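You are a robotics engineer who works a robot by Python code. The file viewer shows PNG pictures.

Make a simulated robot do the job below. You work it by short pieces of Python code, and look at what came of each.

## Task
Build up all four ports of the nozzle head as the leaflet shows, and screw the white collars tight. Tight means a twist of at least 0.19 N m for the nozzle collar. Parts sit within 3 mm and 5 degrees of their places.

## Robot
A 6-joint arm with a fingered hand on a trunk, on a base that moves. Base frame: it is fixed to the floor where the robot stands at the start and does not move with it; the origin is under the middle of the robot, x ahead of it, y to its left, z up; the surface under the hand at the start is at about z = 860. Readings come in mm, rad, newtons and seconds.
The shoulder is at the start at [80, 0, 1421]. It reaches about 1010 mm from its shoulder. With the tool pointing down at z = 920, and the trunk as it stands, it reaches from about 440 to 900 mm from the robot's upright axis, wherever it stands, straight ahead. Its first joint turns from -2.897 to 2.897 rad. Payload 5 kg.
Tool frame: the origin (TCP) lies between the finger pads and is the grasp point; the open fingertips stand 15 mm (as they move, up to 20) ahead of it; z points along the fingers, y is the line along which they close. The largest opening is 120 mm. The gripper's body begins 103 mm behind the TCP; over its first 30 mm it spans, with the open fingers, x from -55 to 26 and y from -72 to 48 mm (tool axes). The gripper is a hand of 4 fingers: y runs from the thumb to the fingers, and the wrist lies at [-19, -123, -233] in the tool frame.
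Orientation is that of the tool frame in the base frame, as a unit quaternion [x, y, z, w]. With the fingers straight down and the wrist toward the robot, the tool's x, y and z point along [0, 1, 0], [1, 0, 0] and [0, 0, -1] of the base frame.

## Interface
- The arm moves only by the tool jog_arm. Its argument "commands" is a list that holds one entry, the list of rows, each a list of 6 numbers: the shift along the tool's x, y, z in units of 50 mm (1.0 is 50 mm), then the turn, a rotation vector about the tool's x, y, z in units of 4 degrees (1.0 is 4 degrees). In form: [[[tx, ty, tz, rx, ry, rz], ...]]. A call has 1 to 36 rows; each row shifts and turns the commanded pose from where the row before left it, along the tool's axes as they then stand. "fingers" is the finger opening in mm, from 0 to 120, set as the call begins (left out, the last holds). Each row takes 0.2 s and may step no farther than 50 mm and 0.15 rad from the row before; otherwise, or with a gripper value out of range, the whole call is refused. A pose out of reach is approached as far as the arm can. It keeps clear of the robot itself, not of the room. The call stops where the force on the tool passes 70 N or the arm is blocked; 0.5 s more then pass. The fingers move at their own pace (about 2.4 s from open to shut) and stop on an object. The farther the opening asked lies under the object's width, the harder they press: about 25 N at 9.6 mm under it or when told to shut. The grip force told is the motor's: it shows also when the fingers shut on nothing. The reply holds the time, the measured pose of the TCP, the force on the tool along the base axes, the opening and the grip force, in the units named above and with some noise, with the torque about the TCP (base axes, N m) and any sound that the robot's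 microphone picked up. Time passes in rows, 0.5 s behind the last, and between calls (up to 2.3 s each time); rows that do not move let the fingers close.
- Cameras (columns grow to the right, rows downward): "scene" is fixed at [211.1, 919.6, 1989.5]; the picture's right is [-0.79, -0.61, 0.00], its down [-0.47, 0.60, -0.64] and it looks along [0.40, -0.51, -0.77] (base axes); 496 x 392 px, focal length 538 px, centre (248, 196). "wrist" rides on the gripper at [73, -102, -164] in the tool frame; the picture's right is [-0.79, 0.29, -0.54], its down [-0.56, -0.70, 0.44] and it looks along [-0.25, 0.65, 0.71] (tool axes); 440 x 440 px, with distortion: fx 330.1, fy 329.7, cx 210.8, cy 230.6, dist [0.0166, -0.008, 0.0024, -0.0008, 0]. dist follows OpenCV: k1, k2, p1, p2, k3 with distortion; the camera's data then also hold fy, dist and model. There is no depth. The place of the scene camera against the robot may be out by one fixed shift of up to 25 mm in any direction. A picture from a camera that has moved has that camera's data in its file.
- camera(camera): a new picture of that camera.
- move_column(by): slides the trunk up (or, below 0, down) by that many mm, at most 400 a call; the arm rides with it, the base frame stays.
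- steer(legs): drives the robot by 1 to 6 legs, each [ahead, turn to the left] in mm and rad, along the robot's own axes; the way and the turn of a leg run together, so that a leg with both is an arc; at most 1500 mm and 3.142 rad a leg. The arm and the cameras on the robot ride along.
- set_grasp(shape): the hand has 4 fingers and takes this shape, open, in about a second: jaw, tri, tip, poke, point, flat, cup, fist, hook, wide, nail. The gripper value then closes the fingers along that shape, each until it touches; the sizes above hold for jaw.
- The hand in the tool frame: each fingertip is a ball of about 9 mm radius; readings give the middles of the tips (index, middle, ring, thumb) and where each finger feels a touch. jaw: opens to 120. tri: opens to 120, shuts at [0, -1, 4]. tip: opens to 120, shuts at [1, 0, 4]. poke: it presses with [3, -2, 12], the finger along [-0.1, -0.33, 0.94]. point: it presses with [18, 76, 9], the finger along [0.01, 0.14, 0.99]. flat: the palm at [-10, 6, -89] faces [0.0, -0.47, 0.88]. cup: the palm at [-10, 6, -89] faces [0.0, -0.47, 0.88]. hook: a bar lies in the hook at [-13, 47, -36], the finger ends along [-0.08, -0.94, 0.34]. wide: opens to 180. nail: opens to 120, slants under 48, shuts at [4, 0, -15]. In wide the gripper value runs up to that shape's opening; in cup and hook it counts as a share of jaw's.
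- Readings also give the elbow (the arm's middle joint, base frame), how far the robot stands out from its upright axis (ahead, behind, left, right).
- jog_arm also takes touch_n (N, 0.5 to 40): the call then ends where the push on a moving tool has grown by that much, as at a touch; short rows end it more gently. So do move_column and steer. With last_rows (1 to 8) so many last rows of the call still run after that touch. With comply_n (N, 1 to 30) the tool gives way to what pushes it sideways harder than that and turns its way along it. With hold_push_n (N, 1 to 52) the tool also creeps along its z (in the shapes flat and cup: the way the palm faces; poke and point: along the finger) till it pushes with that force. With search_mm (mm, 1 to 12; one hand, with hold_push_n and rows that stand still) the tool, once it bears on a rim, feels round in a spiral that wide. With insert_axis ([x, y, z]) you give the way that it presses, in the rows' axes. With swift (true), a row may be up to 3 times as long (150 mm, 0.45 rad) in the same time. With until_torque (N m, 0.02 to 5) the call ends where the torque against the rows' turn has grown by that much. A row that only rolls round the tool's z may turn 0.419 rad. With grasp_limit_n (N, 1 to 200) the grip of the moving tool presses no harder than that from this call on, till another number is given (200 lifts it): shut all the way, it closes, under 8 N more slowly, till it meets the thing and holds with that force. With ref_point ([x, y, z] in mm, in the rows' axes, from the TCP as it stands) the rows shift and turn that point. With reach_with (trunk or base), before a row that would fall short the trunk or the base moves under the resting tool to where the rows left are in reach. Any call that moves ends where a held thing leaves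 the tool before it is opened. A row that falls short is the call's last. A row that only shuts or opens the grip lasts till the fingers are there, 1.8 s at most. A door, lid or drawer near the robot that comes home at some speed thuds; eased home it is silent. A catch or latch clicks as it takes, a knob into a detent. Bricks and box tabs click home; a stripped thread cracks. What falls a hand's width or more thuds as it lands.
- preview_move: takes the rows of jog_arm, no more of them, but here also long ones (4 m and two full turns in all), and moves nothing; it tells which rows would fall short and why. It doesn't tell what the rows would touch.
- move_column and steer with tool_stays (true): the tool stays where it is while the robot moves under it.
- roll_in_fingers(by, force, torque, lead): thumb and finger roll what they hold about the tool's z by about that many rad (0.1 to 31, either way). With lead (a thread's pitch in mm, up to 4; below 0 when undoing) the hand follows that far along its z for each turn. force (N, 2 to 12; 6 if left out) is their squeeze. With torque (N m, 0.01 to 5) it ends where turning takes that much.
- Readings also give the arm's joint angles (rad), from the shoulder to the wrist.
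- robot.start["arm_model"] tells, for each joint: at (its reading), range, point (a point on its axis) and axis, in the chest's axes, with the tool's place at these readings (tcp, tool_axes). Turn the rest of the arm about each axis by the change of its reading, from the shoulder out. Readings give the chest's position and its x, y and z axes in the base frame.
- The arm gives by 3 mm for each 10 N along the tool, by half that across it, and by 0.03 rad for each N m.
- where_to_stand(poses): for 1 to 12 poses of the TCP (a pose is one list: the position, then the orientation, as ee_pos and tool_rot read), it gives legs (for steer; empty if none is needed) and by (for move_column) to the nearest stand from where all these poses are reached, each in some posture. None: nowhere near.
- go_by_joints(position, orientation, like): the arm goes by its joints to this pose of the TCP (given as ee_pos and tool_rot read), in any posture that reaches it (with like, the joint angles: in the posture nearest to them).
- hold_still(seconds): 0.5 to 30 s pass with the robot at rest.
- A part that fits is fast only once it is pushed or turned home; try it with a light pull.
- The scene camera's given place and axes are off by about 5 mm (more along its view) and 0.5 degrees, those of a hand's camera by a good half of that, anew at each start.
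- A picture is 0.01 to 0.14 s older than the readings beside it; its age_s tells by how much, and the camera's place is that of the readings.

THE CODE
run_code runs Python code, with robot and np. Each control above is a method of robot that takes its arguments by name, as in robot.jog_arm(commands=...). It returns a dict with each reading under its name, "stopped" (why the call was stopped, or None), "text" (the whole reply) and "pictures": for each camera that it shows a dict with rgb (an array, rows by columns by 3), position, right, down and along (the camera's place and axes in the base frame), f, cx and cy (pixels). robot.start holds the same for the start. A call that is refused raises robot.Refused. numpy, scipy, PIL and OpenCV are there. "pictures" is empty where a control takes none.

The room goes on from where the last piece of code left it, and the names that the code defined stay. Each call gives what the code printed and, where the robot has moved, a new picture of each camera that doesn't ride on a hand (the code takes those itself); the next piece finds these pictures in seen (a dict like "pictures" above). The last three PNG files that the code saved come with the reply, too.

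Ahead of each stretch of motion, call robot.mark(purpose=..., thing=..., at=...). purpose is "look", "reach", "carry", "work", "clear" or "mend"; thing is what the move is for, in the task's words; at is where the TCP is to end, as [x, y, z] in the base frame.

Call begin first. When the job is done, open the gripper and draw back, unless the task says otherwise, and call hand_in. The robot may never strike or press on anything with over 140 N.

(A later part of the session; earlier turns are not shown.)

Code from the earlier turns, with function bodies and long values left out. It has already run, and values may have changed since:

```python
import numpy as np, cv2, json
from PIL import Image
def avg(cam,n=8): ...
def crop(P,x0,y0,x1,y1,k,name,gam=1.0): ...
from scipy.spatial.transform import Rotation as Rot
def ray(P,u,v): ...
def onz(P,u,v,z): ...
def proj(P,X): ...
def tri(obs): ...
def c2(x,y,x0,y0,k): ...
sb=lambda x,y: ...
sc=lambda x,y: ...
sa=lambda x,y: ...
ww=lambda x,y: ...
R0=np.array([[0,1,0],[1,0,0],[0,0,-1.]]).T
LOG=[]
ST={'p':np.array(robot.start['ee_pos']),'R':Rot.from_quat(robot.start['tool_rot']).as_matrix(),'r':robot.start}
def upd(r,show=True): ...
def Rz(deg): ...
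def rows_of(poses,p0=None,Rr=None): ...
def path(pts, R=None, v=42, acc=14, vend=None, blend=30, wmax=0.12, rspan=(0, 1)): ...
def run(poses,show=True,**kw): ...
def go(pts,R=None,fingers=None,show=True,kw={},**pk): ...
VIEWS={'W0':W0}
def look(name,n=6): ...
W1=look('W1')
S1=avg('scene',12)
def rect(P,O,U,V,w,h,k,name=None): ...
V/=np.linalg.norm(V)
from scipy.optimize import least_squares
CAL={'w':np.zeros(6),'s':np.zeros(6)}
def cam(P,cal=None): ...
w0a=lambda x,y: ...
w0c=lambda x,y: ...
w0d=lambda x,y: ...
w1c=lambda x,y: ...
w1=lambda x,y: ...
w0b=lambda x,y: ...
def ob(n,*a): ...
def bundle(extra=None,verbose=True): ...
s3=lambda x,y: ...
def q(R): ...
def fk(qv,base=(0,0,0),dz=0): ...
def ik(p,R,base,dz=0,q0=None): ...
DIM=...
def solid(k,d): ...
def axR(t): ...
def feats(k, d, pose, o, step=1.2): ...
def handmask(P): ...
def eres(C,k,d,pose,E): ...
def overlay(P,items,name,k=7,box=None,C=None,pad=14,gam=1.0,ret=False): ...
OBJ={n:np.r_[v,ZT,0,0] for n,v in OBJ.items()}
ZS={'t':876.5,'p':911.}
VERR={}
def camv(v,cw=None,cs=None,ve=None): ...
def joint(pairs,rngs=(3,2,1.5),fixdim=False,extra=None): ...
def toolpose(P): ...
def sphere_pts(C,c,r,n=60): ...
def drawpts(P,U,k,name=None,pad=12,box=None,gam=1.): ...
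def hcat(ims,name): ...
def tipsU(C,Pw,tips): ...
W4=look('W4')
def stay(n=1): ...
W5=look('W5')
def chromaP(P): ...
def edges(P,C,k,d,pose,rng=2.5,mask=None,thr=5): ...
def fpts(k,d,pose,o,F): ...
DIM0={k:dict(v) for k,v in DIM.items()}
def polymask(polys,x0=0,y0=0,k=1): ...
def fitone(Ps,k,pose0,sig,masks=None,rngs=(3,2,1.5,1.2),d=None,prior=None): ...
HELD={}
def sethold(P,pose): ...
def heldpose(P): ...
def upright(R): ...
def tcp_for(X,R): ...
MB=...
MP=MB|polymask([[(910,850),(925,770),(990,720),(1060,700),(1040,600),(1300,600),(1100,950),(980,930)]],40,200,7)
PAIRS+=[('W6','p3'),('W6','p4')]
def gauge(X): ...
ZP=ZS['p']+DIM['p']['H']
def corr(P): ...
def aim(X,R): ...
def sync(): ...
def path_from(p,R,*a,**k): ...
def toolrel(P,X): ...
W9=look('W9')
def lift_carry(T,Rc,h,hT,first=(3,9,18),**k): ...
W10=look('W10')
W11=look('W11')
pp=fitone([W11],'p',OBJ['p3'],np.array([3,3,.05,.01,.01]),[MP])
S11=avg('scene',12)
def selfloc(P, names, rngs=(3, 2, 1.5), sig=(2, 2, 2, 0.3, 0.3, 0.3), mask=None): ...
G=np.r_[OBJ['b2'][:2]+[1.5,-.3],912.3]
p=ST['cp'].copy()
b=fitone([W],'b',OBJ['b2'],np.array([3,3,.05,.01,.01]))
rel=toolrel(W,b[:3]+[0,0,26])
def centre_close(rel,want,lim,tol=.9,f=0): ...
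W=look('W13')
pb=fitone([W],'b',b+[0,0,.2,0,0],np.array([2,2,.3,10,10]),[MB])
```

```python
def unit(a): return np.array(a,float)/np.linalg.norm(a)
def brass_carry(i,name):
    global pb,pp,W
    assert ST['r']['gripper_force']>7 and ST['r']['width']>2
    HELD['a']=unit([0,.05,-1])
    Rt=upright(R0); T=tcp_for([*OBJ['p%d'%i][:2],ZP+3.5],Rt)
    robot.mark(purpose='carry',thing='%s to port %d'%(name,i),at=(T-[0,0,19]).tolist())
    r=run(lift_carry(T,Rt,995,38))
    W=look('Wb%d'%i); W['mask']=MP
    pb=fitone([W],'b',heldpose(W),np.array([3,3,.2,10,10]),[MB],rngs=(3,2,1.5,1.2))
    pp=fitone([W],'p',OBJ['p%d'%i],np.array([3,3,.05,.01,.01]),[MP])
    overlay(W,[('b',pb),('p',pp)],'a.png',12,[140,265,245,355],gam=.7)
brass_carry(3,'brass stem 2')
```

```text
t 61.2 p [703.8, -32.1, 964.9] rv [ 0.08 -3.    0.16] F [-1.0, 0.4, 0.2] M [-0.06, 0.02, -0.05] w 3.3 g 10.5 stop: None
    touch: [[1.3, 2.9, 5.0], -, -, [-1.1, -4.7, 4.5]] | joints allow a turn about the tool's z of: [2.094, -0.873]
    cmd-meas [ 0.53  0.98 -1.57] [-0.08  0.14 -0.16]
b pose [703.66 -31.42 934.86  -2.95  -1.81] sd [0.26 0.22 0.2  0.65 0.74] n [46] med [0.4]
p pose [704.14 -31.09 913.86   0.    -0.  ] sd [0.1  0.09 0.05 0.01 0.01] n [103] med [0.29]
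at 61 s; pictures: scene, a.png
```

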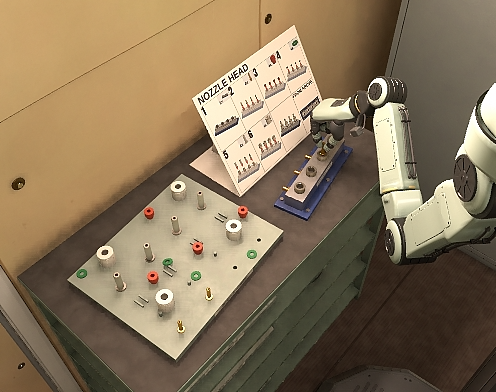

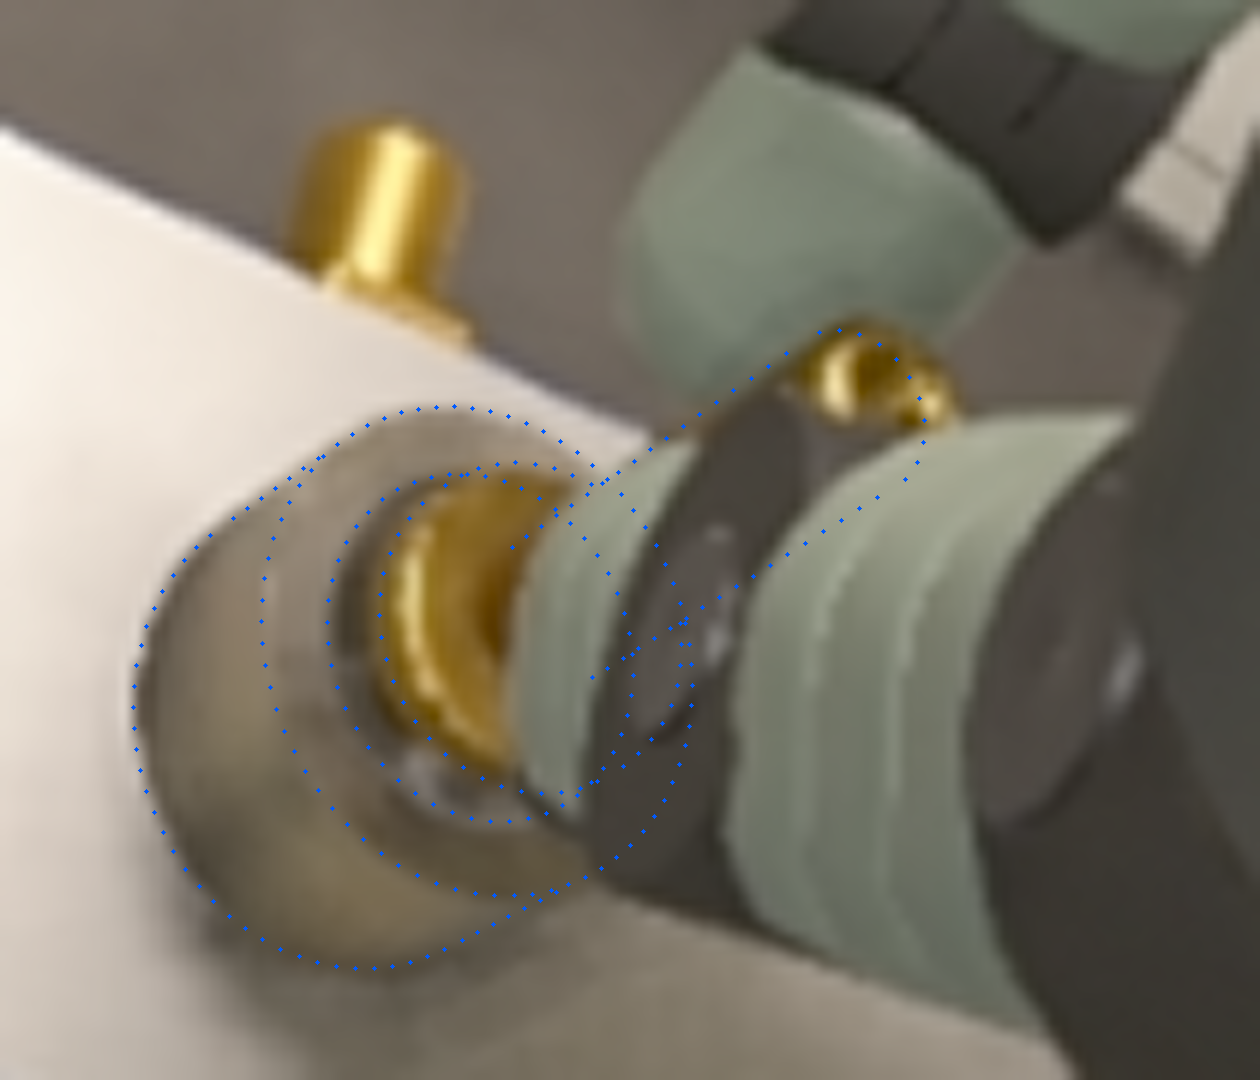

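```python
src_joint=None
_joint=joint
import types
VSIG=np.array([.5,.5,.5,.08,.08,.08])
def joint(pairs,rngs=(1.5,1.2),fixdim=False,quiet=False):
    for rng in rngs:
        X={'cw':CAL['w'].copy(),'cs':CAL['s'].copy(),'zt':np.array([ZS['t']]),'zp':np.array([ZS['p']])}
        for k in DIM: X['d'+k]=np.array(list(DIM[k].values()),float)
        for v,n in pairs: X['o'+n]=OBJ[n][:2].copy(); X['v'+v]=VERR.get(v,np.zeros(6)).copy()
        off={};c=0
        for k,v in X.items(): off[k]=c; c+=len(v)
        def pose(n): return np.r_[X['o'+n],X['zp' if n[0]=='p' else 'zt'],0,0]
        def dd(k): return dict(zip(DIM[k].keys(),X['d'+k]))
        blocks=[]
        for v,n in pairs:
            E=edges(VIEWS[v],camv(v),n[0],dd(n[0]),pose(n),rng if v[0]!='S' else min(rng,1.5))
            if len(E[0])<8: continue
            keys=['cs' if v[0]=='S' else 'cw','v'+v,'d'+n[0],'o'+n,'zp' if n[0]=='p' else 'zt']
            blocks.append((keys,(lambda v=v,n=n,E=E:eres(camv(v,X['cw'],X['cs'],X['v'+v]),n[0],dd(n[0]),pose(n),E)),0.9 if v[0]!='S' else 1.3,.35,(v,n)))
        blocks.append((['cw'],lambda:X['cw']/[CWS,CWS,CWS,.3,.3,.3],1,None,None)); blocks.append((['cs'],lambda:X['cs']/[15,15,15,.5,.5,.5],1,None,None))
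        for k in X:
            if k[0]=='v': blocks.append(([k],lambda k=k:X[k]/(VSIG if k[1]!='S' else 1e-3),1,None,None))
            if k[0]=='d': blocks.append(([k],lambda k=k,d0=np.array(list((DIM if fixdim else DIM0)[k[1]].values())):(X[k]-d0)/(1e-3 if fixdim else 2),1,None,None))
        ps=['op%d'%i for i in range(1,5)]
        if all(p in X for p in ps): blocks.append((ps,lambda:np.diff([X[p] for p in ps],2,axis=0).ravel()/.05,1,None,None))
        for it in range(2):
            A=np.eye(c)*1e-6; b=np.zeros(c)
            for keys,f,sg,rb,_ in blocks:
                r=f(); Jm=[]; ii=[]
                for k in keys:
                    for j in range(len(X[k])):
                        X[k][j]+=1e-3; Jm.append((f()-r)/1e-3); X[k][j]-=1e-3; ii.append(off[k]+j)
                Jm=np.array(Jm).T; w=np.ones(len(r))/sg**2/(1 if rb is None else 1+(r/(rb*rng/1.5))**2)
                A[np.ix_(ii,ii)]+=Jm.T@(Jm*w[:,None]); b[ii]-=Jm.T@(w*r)
            dx=np.linalg.solve(A,b)
            for k in X: X[k]=X[k]+dx[off[k]:off[k]+len(X[k])]
        CAL['w'],CAL['s']=X['cw'],X['cs']; ZS['t'],ZS['p']=X['zt'][0],X['zp'][0]
        for k in DIM: DIM[k]=dd(k)
        for v,n in pairs: OBJ[n]=pose(n); VERR[v]=X['v'+v]
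    sd=np.sqrt(np.diag(np.linalg.inv(A))); print('CAL',CAL,'sd',sd[:6],ZS,sd[12:14])
    for k in DIM: print(k,{a:round(float(b),2) for a,b in DIM[k].items()})
    print({n:OBJ[n][:2].round(1).tolist() for n in sorted({n for v,n in pairs})})
    print({v:e.round(2).tolist() for v,e in VERR.items() if v[0]!='S'})
    print('med res',[(t,round(float(np.median(abs(f()))),2)) for _,f,_,_,t in blocks if t and np.median(abs(f()))>.3])
CWS=.15
PAIRS=[p for p in PAIRS if p!=('W2','c4')]+[('W7','p3'),('W7','p4'),('W11','p2'),('W11','p3'),('W11','p4'),('Wb3','p2'),('Wb3','p3'),('Wb3','p4')]+[(v,n) for v in('W9','W12') for n in ['r2','r3','g2','c2','n2','n3','r4','c4','b3']]
joint(PAIRS,(2,1.5,1.2)); ZP=ZS['p']+DIM['p']['H']
```

```text
CAL {'w': array([-0.  ,  0.  ,  0.  ,  0.05,  0.07, -0.11]), 's': array([-4.07, -3.39, 10.55,  0.14, -0.14,  0.22])} sd [0.15 0.15 0.15 0.07 0.05 0.05] {'t': np.float64(882.1403372497643), 'p': np.float64(914.0345996144457)} [0.49 0.38]
b {'rf': 9.04, 'hf': 1.44, 'rs': 4.11, 'H': 36.2, 'rh': 2.2}
r {'r0': 8.45, 'h0': 11.29, 'r1': 12.37, 'H': 24.98, 'rh': 4.88}
g {'r': 12.63, 'H': 2.53, 'rh': 4.94}
n {'rf': 12.39, 'hf': 5.54, 'rs': 7.89, 'H': 55.61, 'rh': 3.65}
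c {'r': 19.45, 'H': 37.45, 'rh': 8.53}
p {'r': 13.94, 'H': 16.07, 'rh': 9.88}
{'b1': [686.6, 277.9], 'b2': [683.2, 378.6], 'b3': [680.6, 477.3], 'b4': [678.0, 576.4], 'c1': [745.6, 303.7], 'c2': [744.3, 553.3], 'c3': [942.9, 292.4], 'c4': [938.8, 552.7], 'g1': [673.1, 324.0], 'g2': [741.2, 454.3], 'g4': [961.1, 616.4], 'n1': [870.7, 285.2], 'n2': [867.2, 385.0], 'n3': [863.7, 485.0], 'n4': [859.8, 584.9], 'p1': [684.3, 103.5], 'p2': [693.4, 36.2], 'p3': [702.4, -31.1], 'p4': [711.5, -98.4], 'r1': [765.1, 243.2], 'r2': [782.5, 398.7], 'r3': [810.6, 525.6], 'r4': [954.2, 392.8]}
{'W0': [0.31, -0.11, -0.18, 0.06, 0.02, -0.11], 'W1': [-0.12, -0.31, 0.2, 0.04, -0.01, 0.04], 'W2': [0.07, -0.04, 0.28, -0.02, -0.01, -0.01], 'W3': [0.21, -0.04, -0.17, 0.03, -0.0, 0.0], 'W4': [0.06, 0.12, -0.41, -0.01, 0.05, 0.02], 'W6': [-0.16, 0.31, -0.03, -0.04, -0.01, 0.03], 'W7': [0.12, -0.25, -0.01, 0.02, 0.02, 0.0], 'W11': [0.14, -0.22, -0.09, 0.02, 0.02, -0.01], 'Wb3': [-0.27, 0.48, 0.03, -0.05, -0.03, 0.01], 'W9': [0.19, -0.15, 0.08, -0.03, 0.01, 0.02], 'W12': [-0.56, 0.23, 0.29, -0.02, -0.06, -0.0]}
med res [(('S1', 'b3'), 0.38), (('S1', 'p4'), 0.32), (('W4', 'b1'), 0.38), (('Wb3', 'p4'), 0.56), (('W9', 'b3'), 0.62), (('W12', 'b3'), 0.6)]
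at 61 s; pictures: none, as the robot has not moved
```

```python
def fix(P,names,mask=None,rngs=(3,2,1.5),quiet=False):
    if 'raw' not in P: P['raw']={k:P[k].copy() for k in('position','right','down','along')}
    for k,v in P['raw'].items(): P[k]=v.copy()
    e=selfloc(P,names,rngs,(.7,.7,.7,.1,.1,.1),mask); Q=cam(P,{'w':e})
    for k in P['raw']: P[k]=Q[k]
    return P
def chromaP(P):
    if 'ch2' not in P:
        a=P['rgb'].astype(float); s=(a[...,0]-a[...,2])/(a[...,0]+12); s=150/(1+np.exp(-(s-.42)/.07))
        P['ch2']={'rgb':np.dstack([s,s,s])/1.7,'dist':0}
    P['ch2']['mask']=handmask(P); return P['ch2']
VIEWS['Wb3x']=W=dict(VIEWS['Wb3']); fix(W,['p2','p3','p4'])
# redo the held offset from a self-located grasp picture
Wg=fix(VIEWS['W13'],['r2','r3','g2','c2','n2','n3','r4','c4']); pg=fitone([Wg],'b',np.r_[684,377,ZS['t']+.4,0,3],np.array([2,2,.2,10,10]),[MB]); sethold(Wg,pg)
pb=fitone([W],'b',heldpose(W),np.array([3,3,.2,10,10]),[MB],rngs=(3,2,1.5,1.2)); print(pb[:2]-OBJ['p3'][:2])
hcat([overlay(W,[('b',pb),('p',OBJ['p3'])],None,9,[140,265,245,355],gam=.7,ret=True),overlay(chromaP(W),[('b',pb)],None,9,[140,265,245,355],C=cam(W),ret=True)],'a.png')
```

```text
reported [704.27 -31.12 964.74] true-reported [-0.48 -0.12 -0.73] rot [ 0.04  0.01 -0.02] [('p2', 144), ('p3', 107), ('p4', 17)]
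reported [685.85 376.42 911.88] true-reported [ 0.67  0.01 -0.07] rot [ 0.1  -0.   -0.04] [('r2', 152), ('r3', 158), ('g2', 88), ('c2', 105), ('n2', 138), ('n3', 141), ('r4', 160), ('c4', 60)]
b pose [682.86 376.9  882.53  -0.1    4.65] sd [0.18 0.17 0.2  0.49 0.5 ] n [50] med [0.11]
held [ 0.47 -3.64 29.28] axis deg [0.1  4.62]
b pose [701.34 -30.27 934.58   1.33   2.23] sd [0.24 0.24 0.2  0.71 0.67] n [49] med [0.31]
[-1.1   0.84]
at 61 s; pictures: a.png
```

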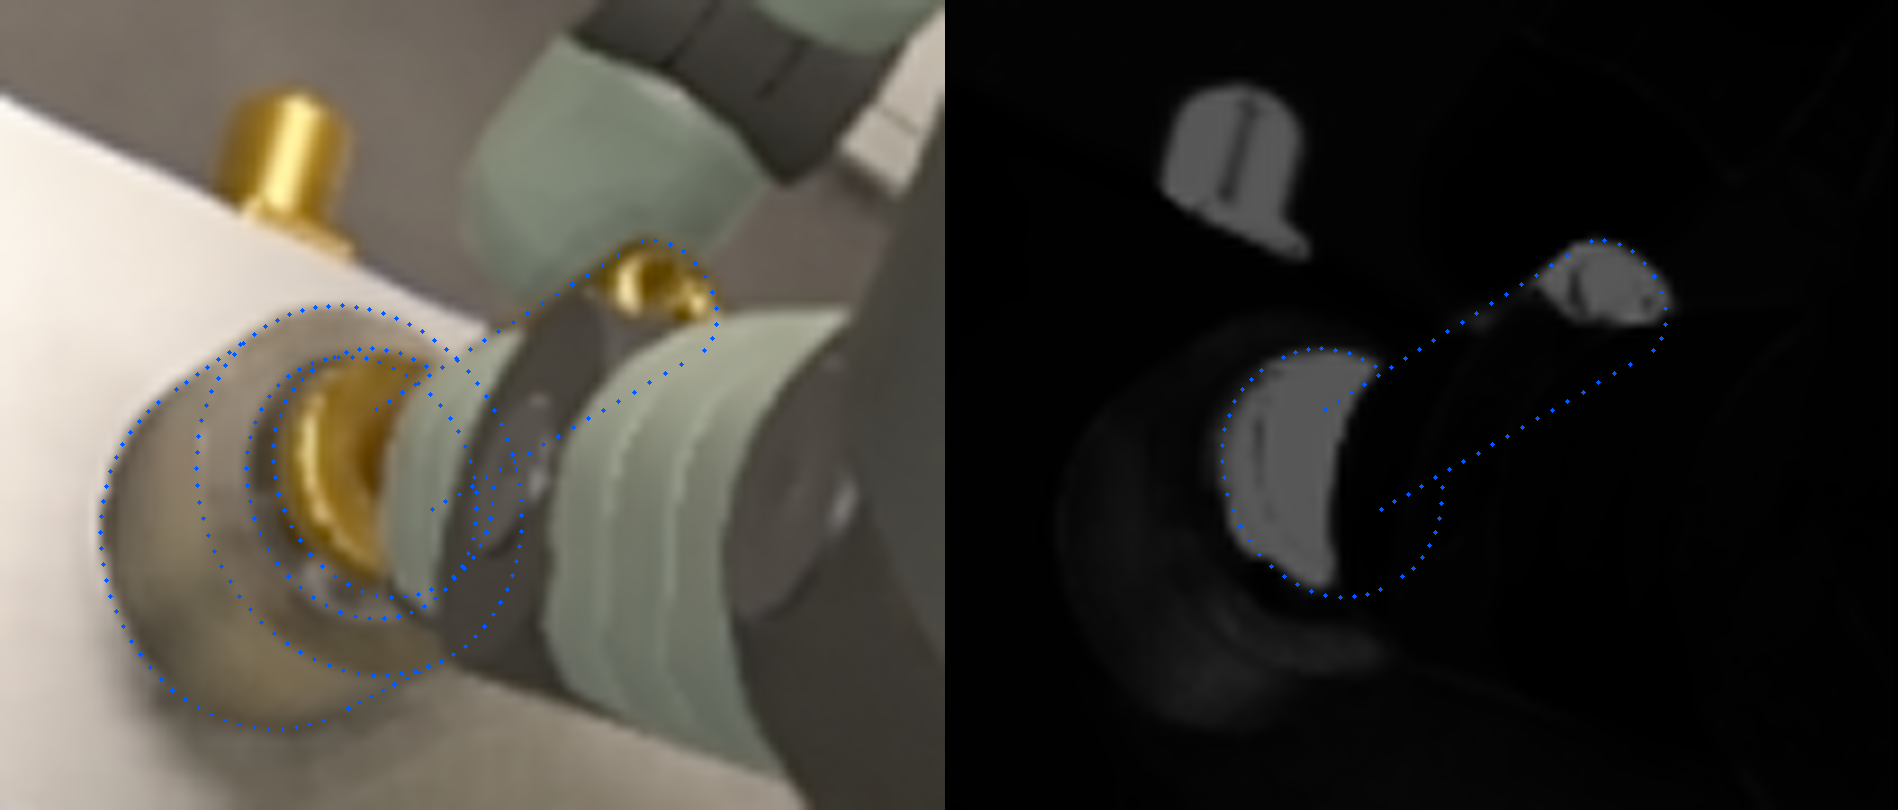

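```python
def lower(dxy,dz,touch=2,Rc=None,step=2.5,first=True):
    p=ST['cp']+np.r_[dxy,0]; Rc=ST['cR'] if Rc is None else Rc
    zs=[0] if first else []
    z=0; s=1.2
    while z<dz-1e-6:
        z=min(dz,z+min(s,step,max(1.,(dz-z)/2))); s*=1.5; zs.append(z)
    r=run([(p+[0,0,-z],Rc) for z in zs],touch_n=touch)
    if r['stopped']: ST['cp']=np.r_[p[:2],ST['p'][2]]
    return r
r=lower([.8,-.5],20.9)
W=look('tmp'); W['mask']=MP; fix(W,['p2','p3']); print(heldpose(W))
overlay(W,[('b',heldpose(W)),('p',OBJ['p3'])],'a.png',9,[140,260,250,350],gam=.7)
```

```text
t 64.0 p [705.2, -33.1, 943.0] rv [-0.08 -3.    0.  ] F [-1.2, -0.8, -0.6] M [-0.03, 0.01, -0.01] w 3.6 g 10.1 stop: None
    touch: [[0.7, 2.7, 5.4], -, -, [-0.3, -4.8, 3.3]] | joints allow a turn about the tool's z of: [2.094, -1.047]
    cmd-meas [-0.07  1.48 -0.57] [0.08 0.14 0.  ]
reported [703.89 -32.5  942.94] true-reported [1.63 0.39 0.32] rot [-0.08 -0.06 -0.06] [('p2', 156), ('p3', 54)]
[703.47 -31.76 913.84  -0.34   1.52]
at 64 s; pictures: scene, a.png
```

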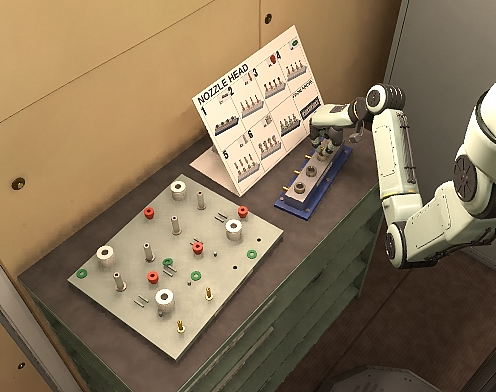

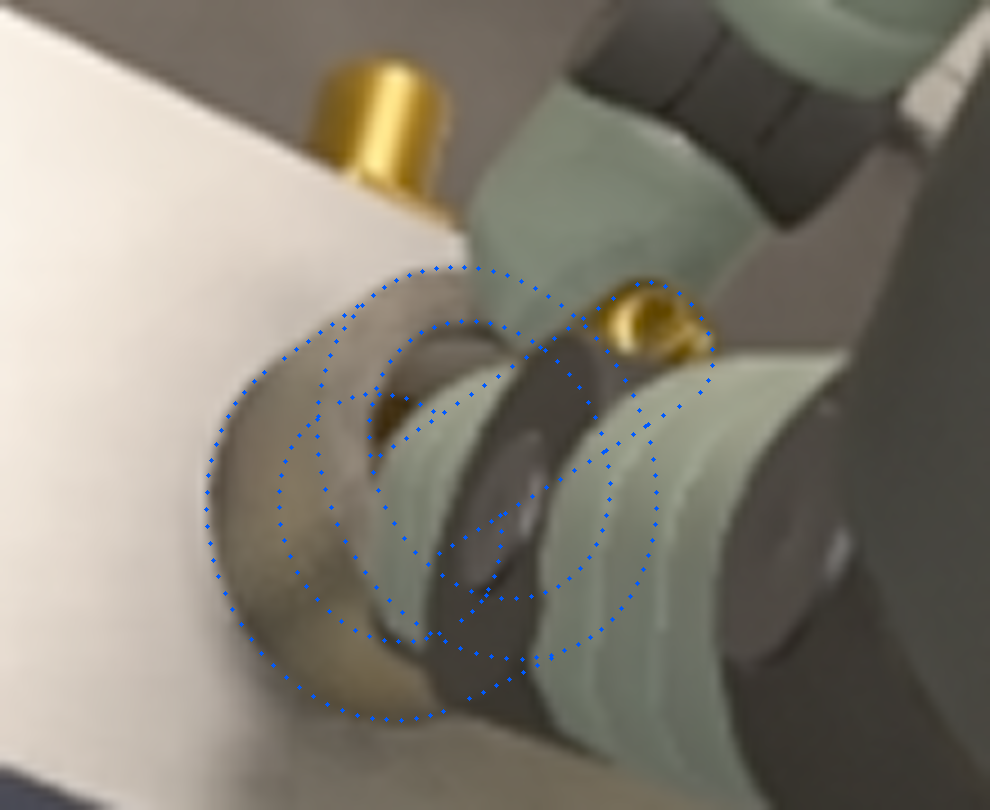

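```python
TRAY=['r1','r2','r3','r4','g1','g2','g4','n1','n2','n3','n4','c1','c2','c3','c4']
def invw(P,names):
    C=cam(P); out=[]
    for n in names:
        X=OBJ[n][:3]+[0,0,10]
        if (X-C['position'])@C['along']<50: continue
        u,v=proj(C,X)[0]
        if 5<u<435 and 5<v<435 and not handmask(P)[int(v),int(u)]: out.append(n)
    return out
def brass_next(prev,n,name):
    global W,pb,b
    robot.mark(purpose='clear',thing=prev,at=(ST['cp']+[0,0,45]).tolist())
    r=run(stay(1),fingers=24)
    G=np.r_[OBJ[n][:2]+[1.5,-.3],912.0]
    robot.mark(purpose='reach',thing=name,at=G.tolist())
    p=ST['cp'].copy()
    r=go([p+[0,0,55],G+[0,0,80],G],R0,blend=40,acc=10,rspan=(.1,.8))
    W=look('Wg'+n); fix(W,invw(W,TRAY))
    b=fitone([W],'b',OBJ[n],np.array([3,3,.05,.01,.01])); rel=toolrel(W,b[:3]+[0,0,26]); print(toolpose(W)[0],'in tool',rel)
    a=overlay(W,[('b',b)],None,8,[160,260,240,360],gam=.7,ret=True); Image.fromarray(a).save('a.png')
    assert np.linalg.norm(rel[:2]-[.3,-1.5])<3.5
    r=centre_close(rel,[.2,-1.5],10,tol=1.1)
    W=look('Wh'+n); fix(W,invw(W,TRAY)); pb=fitone([W],'b',b+[0,0,.3,0,2],np.array([2,2,.2,10,10]),[MB]); sethold(W,pb)
    hcat([a,overlay(W,[('b',pb)],None,8,[160,260,240,360],gam=.7,ret=True)],'a.png')
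brass_next('brass stem 2 in port 3','b3','brass stem 3')
```

```text
t 65.7 p [705.3, -33.1, 942.8] rv [-0.08 -3.    0.  ] F [0.4, -1.3, 0.3] M [-0.04, 0.01, 0.02] w 24.2 g 0.0 stop: None
    mean force: [-0.08, 0.09, 0.12] | joints allow a turn about the tool's z of: [2.094, -1.047]
    cmd-meas [-0.17  1.48 -0.37] [0.08 0.14 0.  ]
t 69.8 p [683.3, 477.1, 912.3] rv [ 0.16  0.   -0.16] F [0.6, 0.7, -0.7] M [0.04, 0.01, 0.03] w 24.2 g 0.1 stop: None
    joints allow a turn about the tool's z of: [1.047, -1.92]
    cmd-meas [-1.25 -0.07 -0.3 ] [-0.16  0.    0.16]
reported [682.45 476.89 912.84] true-reported [ 0.67  0.48 -1.31] rot [-0.    0.1  -0.08] [('r3', 157), ('g1', 68), ('g4', 72), ('n3', 137), ('n4', 138), ('c1', 106), ('c2', 226), ('c4', 229)]
b pose [679.45 478.1  882.14  -0.     0.  ] sd [0.14 0.12 0.05 0.01 0.01] n [49] med [0.21]
[683.11 477.37 911.53] in tool [ 0.71 -3.66  3.4 ]
t 70.4 p [681.0, 477.0, 911.3] rv [ 0.24 -0.08 -0.16] F [0.1, 0.6, 0.0] M [0.02, 0.01, 0.05] w 24.2 g 0.0 stop: None
    joints allow a turn about the tool's z of: [1.047, -1.92]
    cmd-meas [-1.11  0.54  0.7 ] [-0.24  0.08  0.16]
t 71.9 p [681.1, 477.1, 911.2] rv [ 0.16  0.   -0.16] F [-0.2, -0.3, 0.9] M [-0.01, -0.02, 0.02] w 3.3 g 9.3 stop: None
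    mean force: [0.02, 0.03, 0.04] | touch: [[0.8, 3.8, 4.9], -, -, [-1.0, -5.5, 3.8]] | joints allow a turn about the tool's z of: [1.047, -1.92]
    cmd-meas [-1.21  0.44  0.8 ] [-0.16  0.    0.16]
reported [679.45 478.09 911.69] true-reported [ 1.49 -0.37 -0.07] rot [-0.04  0.04 -0.03] [('r3', 157), ('g1', 72), ('g4', 76), ('n3', 138), ('n4', 140), ('c1', 98), ('c2', 226), ('c4', 226)]
b pose [679.01 477.88 882.44   0.71   2.07] sd [0.19 0.18 0.2  0.53 0.52] n [45] med [0.1]
held [ 0.11 -1.92 29.19] axis deg [-0.64  2.05]
at 72 s; pictures: scene, a.png
```

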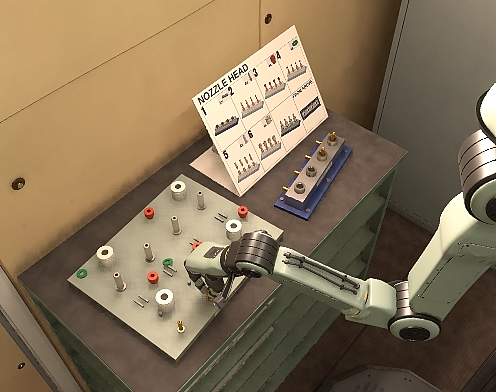

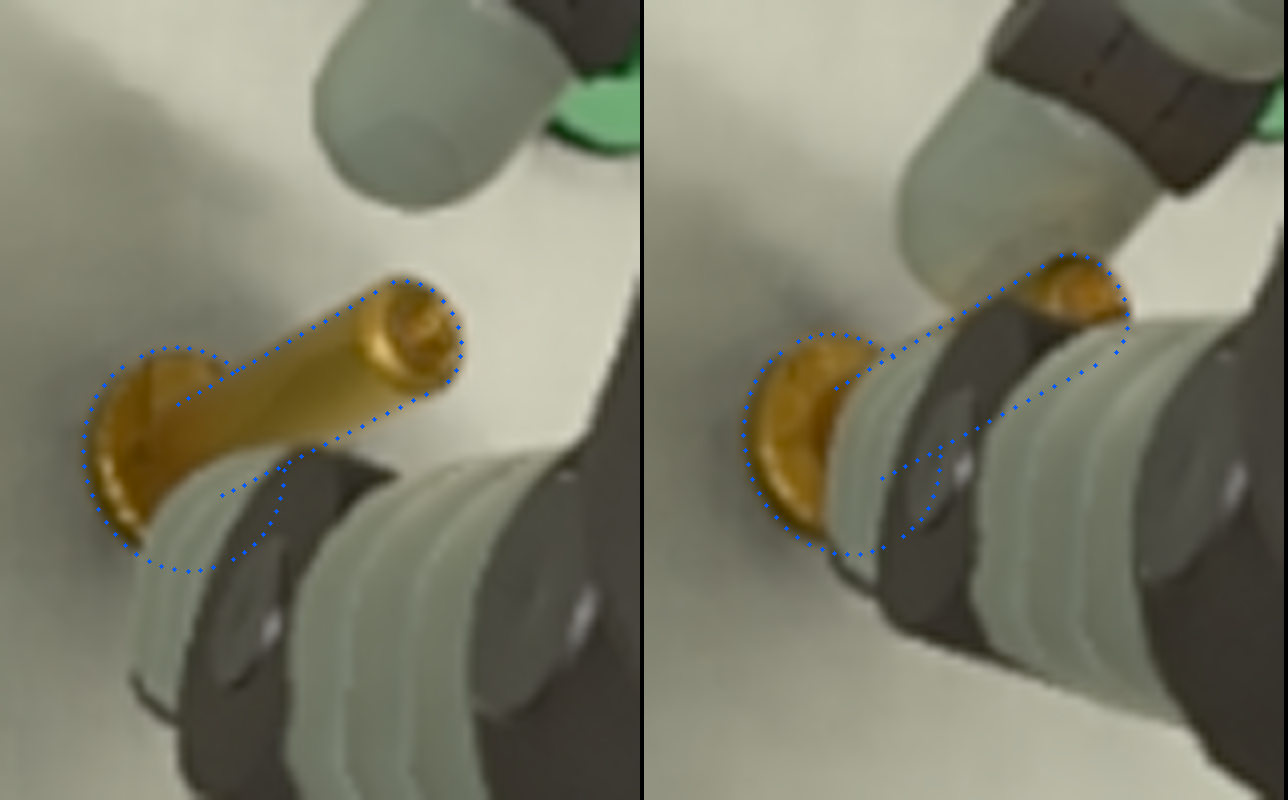

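```python
TRAY_ALL=list(TRAY)
def brass_carry(i,name):
    global pb,W
    assert ST['r']['gripper_force']>7 and ST['r']['width']>2
    HELD['a']=unit([0,.05,-1])
    Rt=upright(R0); T=tcp_for([*OBJ['p%d'%i][:2],ZP+3.5],Rt)
    robot.mark(purpose='carry',thing='%s to port %d'%(name,i),at=(T-[0,0,19]).tolist())
    r=run(lift_carry(T,Rt,995,38))
    W=look('Wb%d'%i); W['mask']=MP; fix(W,['p%d'%j for j in (i-1,i,i+1) if 1<=j<=4]+invw(W,TRAY))
    pb=fitone([W],'b',heldpose(W),np.array([3,3,.2,10,10]),[MB],rngs=(3,2,1.5,1.2)); print('off',pb[:2]-OBJ['p%d'%i][:2])
    overlay(W,[('b',pb),('p',OBJ['p%d'%i])],'a.png',10,[140,265,245,355],gam=.7)
brass_carry(2,'brass stem 3')
```

```text
t 76.2 p [694.3, 35.9, 962.4] rv [ 0.   -2.76  0.08] F [0.1, 0.1, 1.0] M [-0.03, -0.01, -0.01] w 4.1 g 10.5 stop: None
    touch: [[1.5, 4.3, 5.0], -, -, [0.5, -5.1, 3.8]] | joints allow a turn about the tool's z of: [1.745, -0.873]
    cmd-meas [-0.49  0.2   0.45] [ 0.   -0.11 -0.08]
reported [695.33  36.24 962.62] true-reported [-0.82 -0.67 -0.93] rot [-0.01 -0.08  0.06] [('p1', 140), ('p2', 105), ('p3', 19), ('n1', 45), ('c3', 67)]
b pose [693.16  37.23 932.44   2.81   1.72] sd [0.24 0.25 0.2  0.67 0.59] n [41] med [0.24]
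off [-0.19  1.02]
at 76 s; pictures: scene, a.png
```

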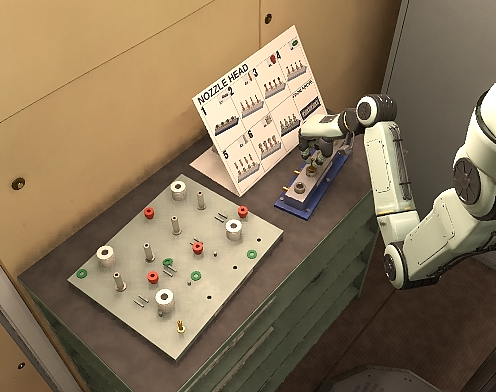

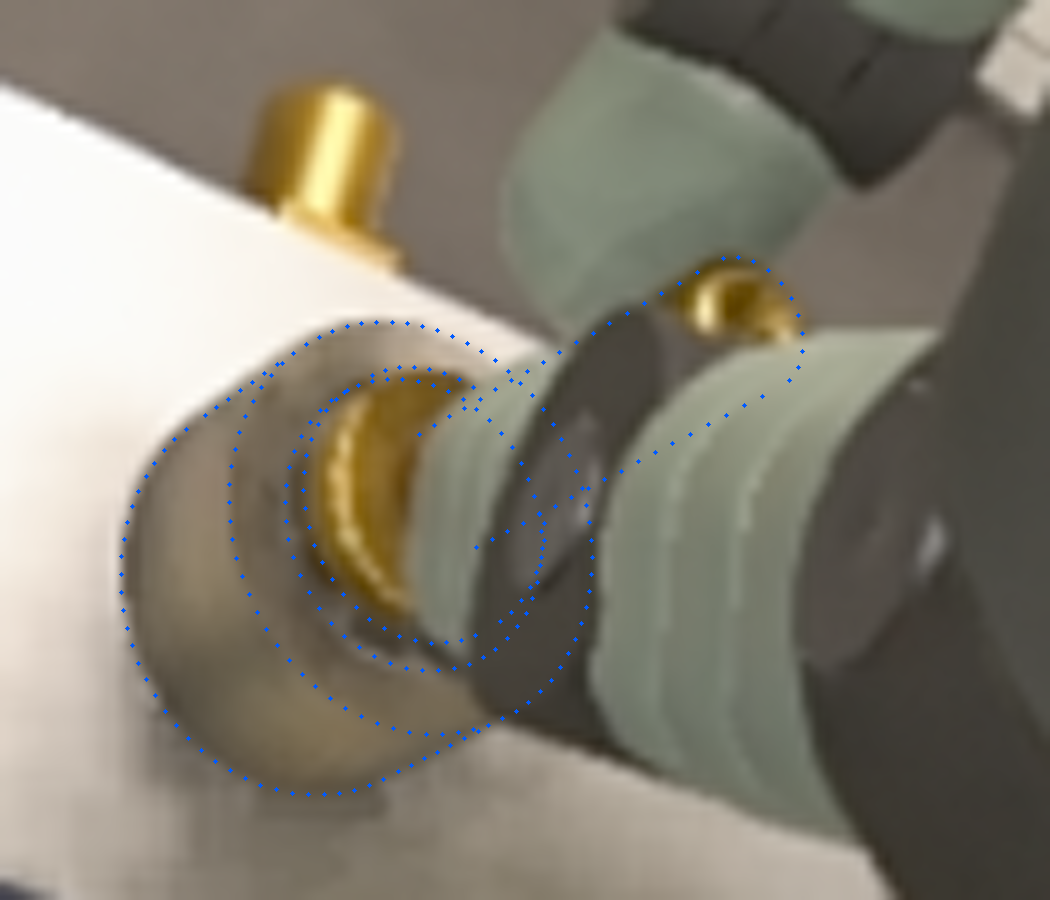

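```python
def brass_lower(i,dxy):
    global W
    r=lower(dxy,pb[2]-913.6)
    W=look('tmp'); W['mask']=MP; fix(W,['p%d'%j for j in (i-1,i) if j>=1]+invw(W,TRAY)); h=heldpose(W); print(h)
    overlay(W,[('b',h),('p',OBJ['p%d'%i])],'c.png',7,[140,260,250,350],gam=.7)
    return h[2]<915.5
if brass_lower(2,[-.1,-.7]):
    brass_next('brass stem 3 in port 2','b4','brass stem 4')
```

```text
t 78.3 p [693.5, 34.4, 950.5] rv [-0.08 -2.84  0.08] F [-0.2, 0.3, 0.0] M [-0.01, 0.04, -0.02] w 0.0 g 3.6 stop: stopped in row 9: the held thing left the tool; the commanded pose is now the measured one
    joints allow a turn about the tool's z of: [1.92, -0.873] | stopped in row 9: the held thing left the tool; the commanded pose is now the measured one
    cmd-meas [ 0.21  1.   -6.49] [ 0.08 -0.02 -0.08]
reported [694.35  35.36 949.94] true-reported [-0.32 -0.54  0.7 ] rot [-0.05  0.06 -0.01] [('p1', 139), ('p2', 72), ('n1', 39), ('c2', 21)]
[693.55  34.87 921.39  -0.14   0.04]
at 79 s; pictures: scene, c.png
```

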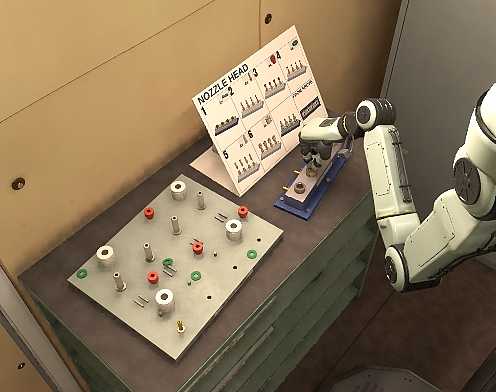

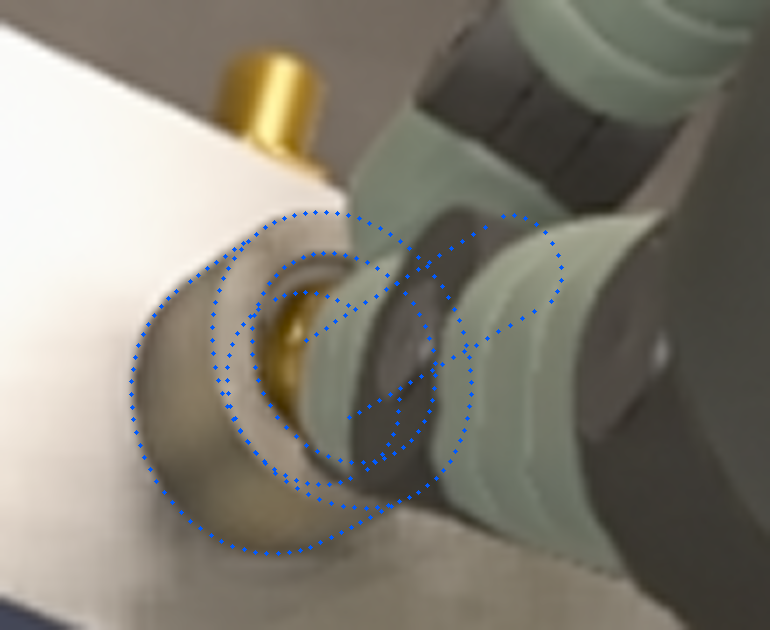

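```python
sync()
print(ST['r']['text'])
S=avg('scene',12); W=look('tmp',10)
crop(S,290,135,345,205,16,'a.png',.8)
crop(W,140,260,280,400,8,'b.png',.6)
```

```text
clock: 78.3
ee_pos: [693.5, 34.4, 950.5]
tool_rot: [0.706, 0.707, 0.017, 0.018]
contact_force: [-0.2, 0.3, 0.0]
moment: [-0.01, 0.04, -0.02]
width: 0.0
gripper_force: 3.6
shape: tip
fingertips: [[2.9, 6.7, 5.7], [-12.5, -4.7, -56.9], [-32.9, -8.8, -65.6], [0.4, -9.2, 3.6]]
joint angles: [0.735, 0.168, 0.0, 1.976, 0.435, -1.583, -0.59]
elbow: [328.8, 219.0, 1028.2]
joints allow a turn about the tool's z of: [1.92, -0.873]
trunk travel left (down, up): [-700.0, 140.0]
robot x, y, heading: [170.0, 286.3, 0.017]
stands out: [569.0, 296.0, 338.0, 338.0]
chest position: [168.7, 286.4, 1420.5]
chest axes: [[0.9999, 0.0146, 0.0], [-0.0146, 0.9999, 0.0001], [0.0, -0.0001, 1.0]]
stopped in row 9: the held thing left the tool; the commanded pose is now the measured one
at 79 s; pictures: a.png, b.png
```

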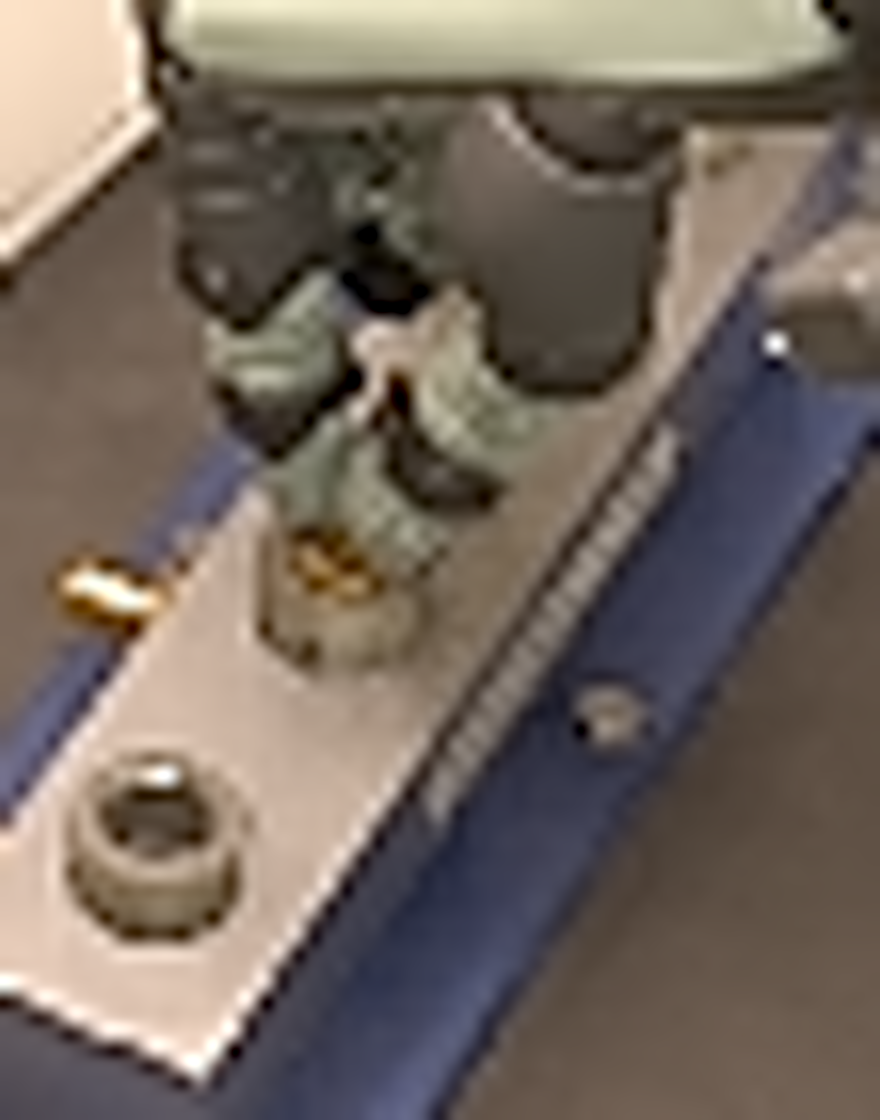

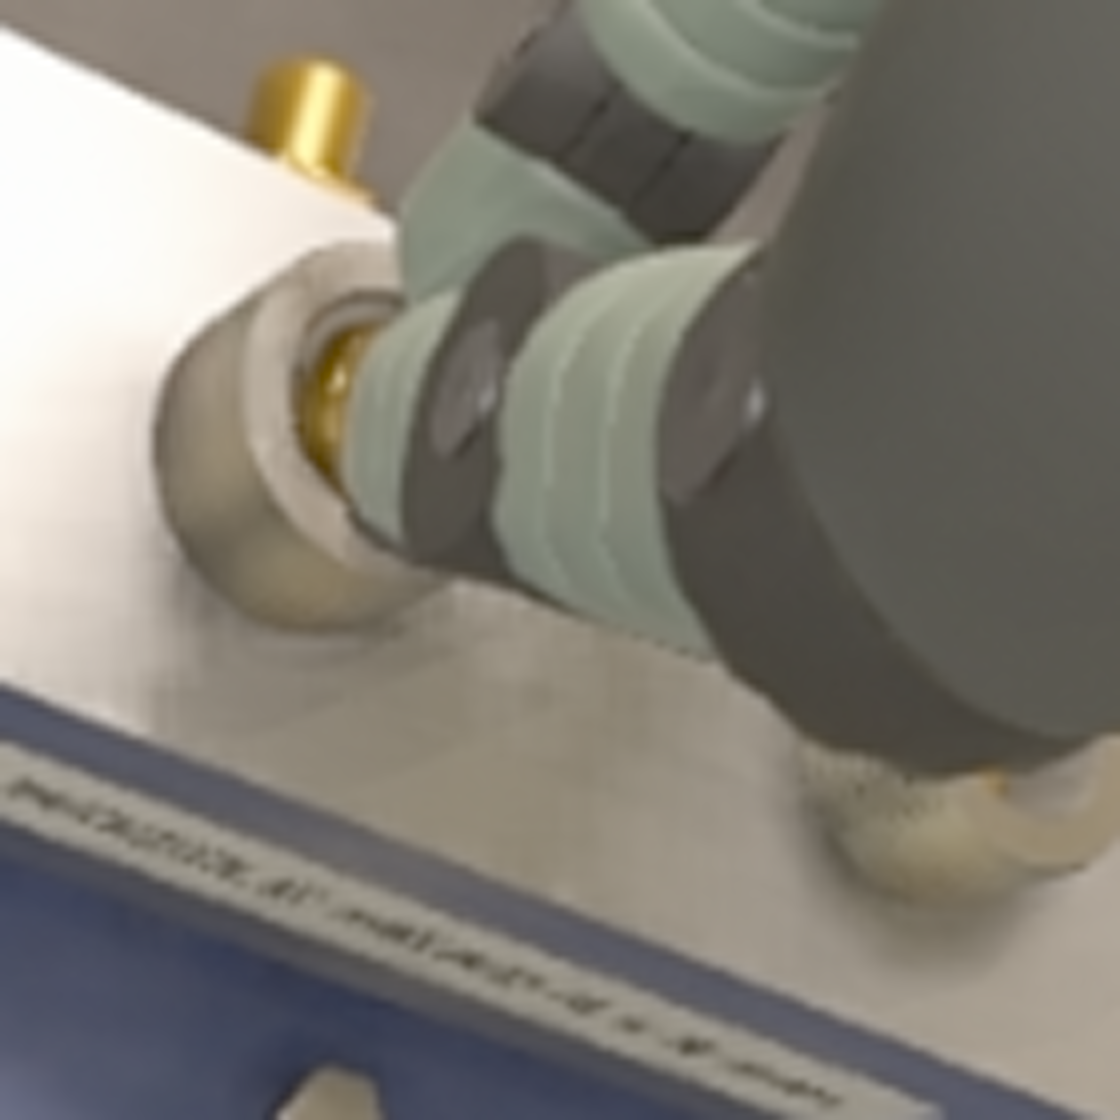

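```python
robot.mark(purpose='mend',thing='brass stem 3 in port 2',at=ST['cp'].tolist())
r=run(stay(1),fingers=40)
S=avg('scene',12); W=look('Wm1',10)
crop(S,290,135,345,205,16,'a.png',.8)
crop(W,140,240,280,400,8,'b.png',.6)
```

```text
t 79.7 p [693.6, 34.4, 950.5] rv [-0.08 -2.84  0.08] F [-0.8, 0.4, -0.7] M [-0.01, 0.0, 0.04] w 36.8 g 0.0 stop: None
    mean force: [0.21, 0.0, 0.09] | joints allow a turn about the tool's z of: [1.92, -0.873]
    cmd-meas [-0.1  0.   0. ] [0. 0. 0.]
at 80 s; pictures: scene, a.png, b.png
```

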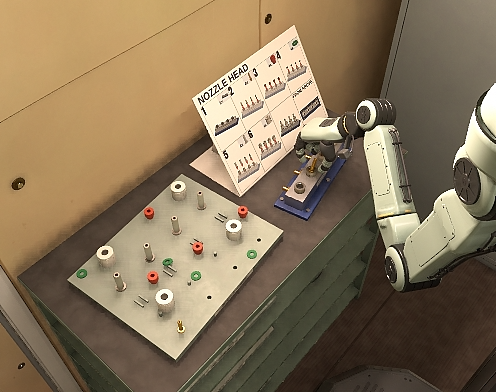

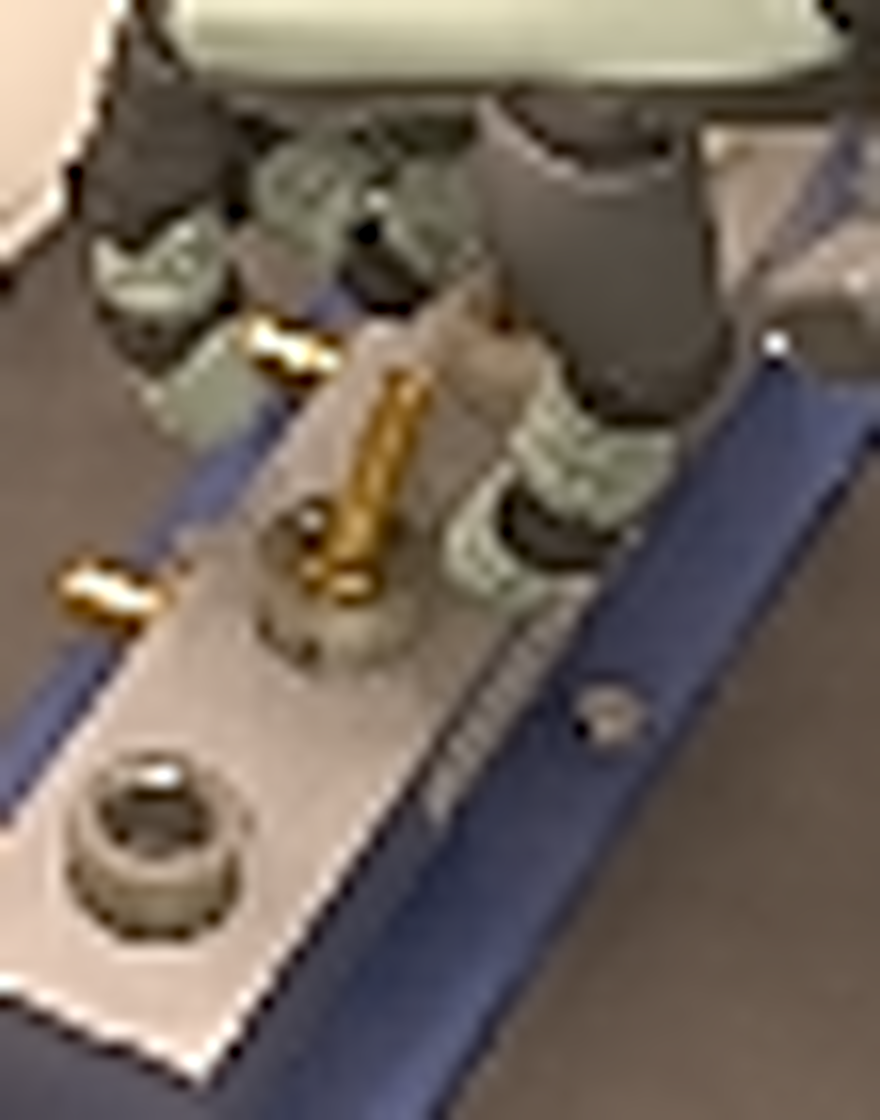

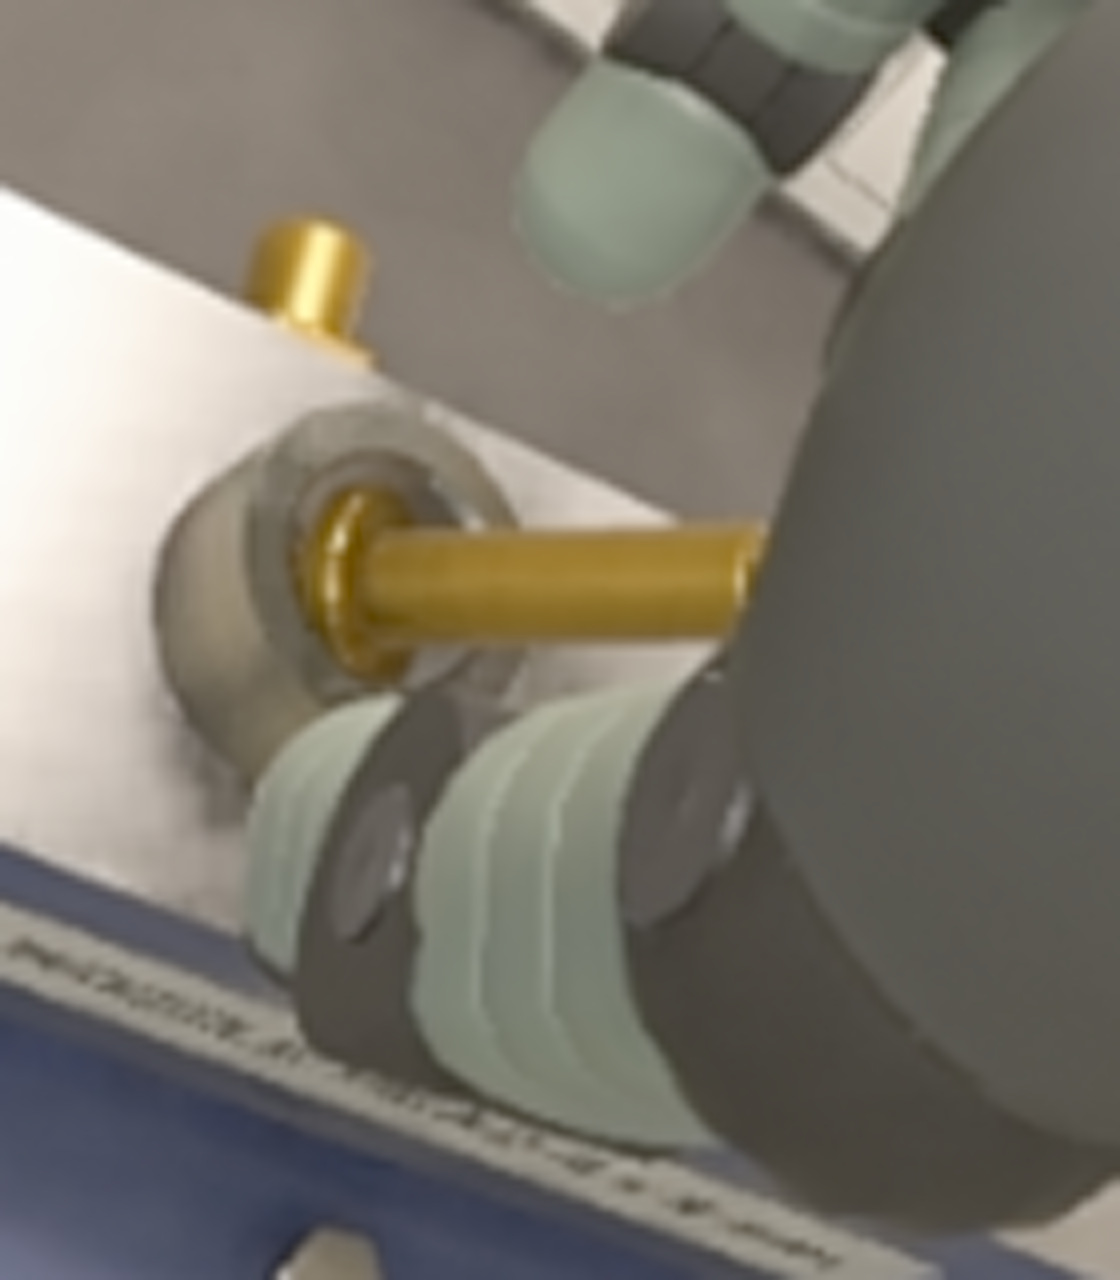

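```python
mm=polymask([[(240,900),(245,790),(300,715),(400,685),(450,670),(540,705),(700,655),(750,560),(830,330),(950,0),(1120,0),(1120,1280),(300,1100)]],140,240,8)
W['mask']=mm|polymask([[(295,590),(330,490),(380,480),(420,520),(770,510),(770,660),(400,690),(330,670)]],140,240,8)
fix(W,['p1','p2']+invw(W,TRAY))
best=None
for z in (922,925,928):
    pb=fitone([W],'b',np.r_[693.4,36.2,z,25,0],np.array([.6,.6,3,15,15]),[mm],rngs=(4,3,2,1.5,1.2))
print('top',pb[:3]+axR(pb[3:])@[0,0,36.2])
hcat([overlay(W,[('b',pb),('p',OBJ['p2'])],None,9,[150,270,260,350],gam=.7,ret=True),overlay(S,[('b',pb),('p',OBJ['p2'])],None,20,pad=7,ret=True)],'a.png')
rect(W1,[960-146*.05,95,1129-265*.05],[0,-1,0],V,100,110,12,'b.png');
```

```text
reported [694.37  35.37 950.05] true-reported [-0.52 -0.54  1.01] rot [-0.06  0.12 -0.04] [('p1', 139), ('p2', 90), ('n1', 38), ('c2', 22)]
b pose [693.23  35.89 924.05  29.33   0.36] sd [0.49 0.34 0.82 1.52 1.11] n [61] med [0.32]
b pose [693.09  35.94 924.29  29.62   0.63] sd [0.49 0.34 0.82 1.54 1.12] n [60] med [0.33]
b pose [692.96  36.02 924.56  29.7    0.68] sd [0.49 0.33 0.82 1.53 1.11] n [60] med [0.31]
top [693.37  18.08 956.  ]
at 80 s; pictures: a.png, b.png
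```

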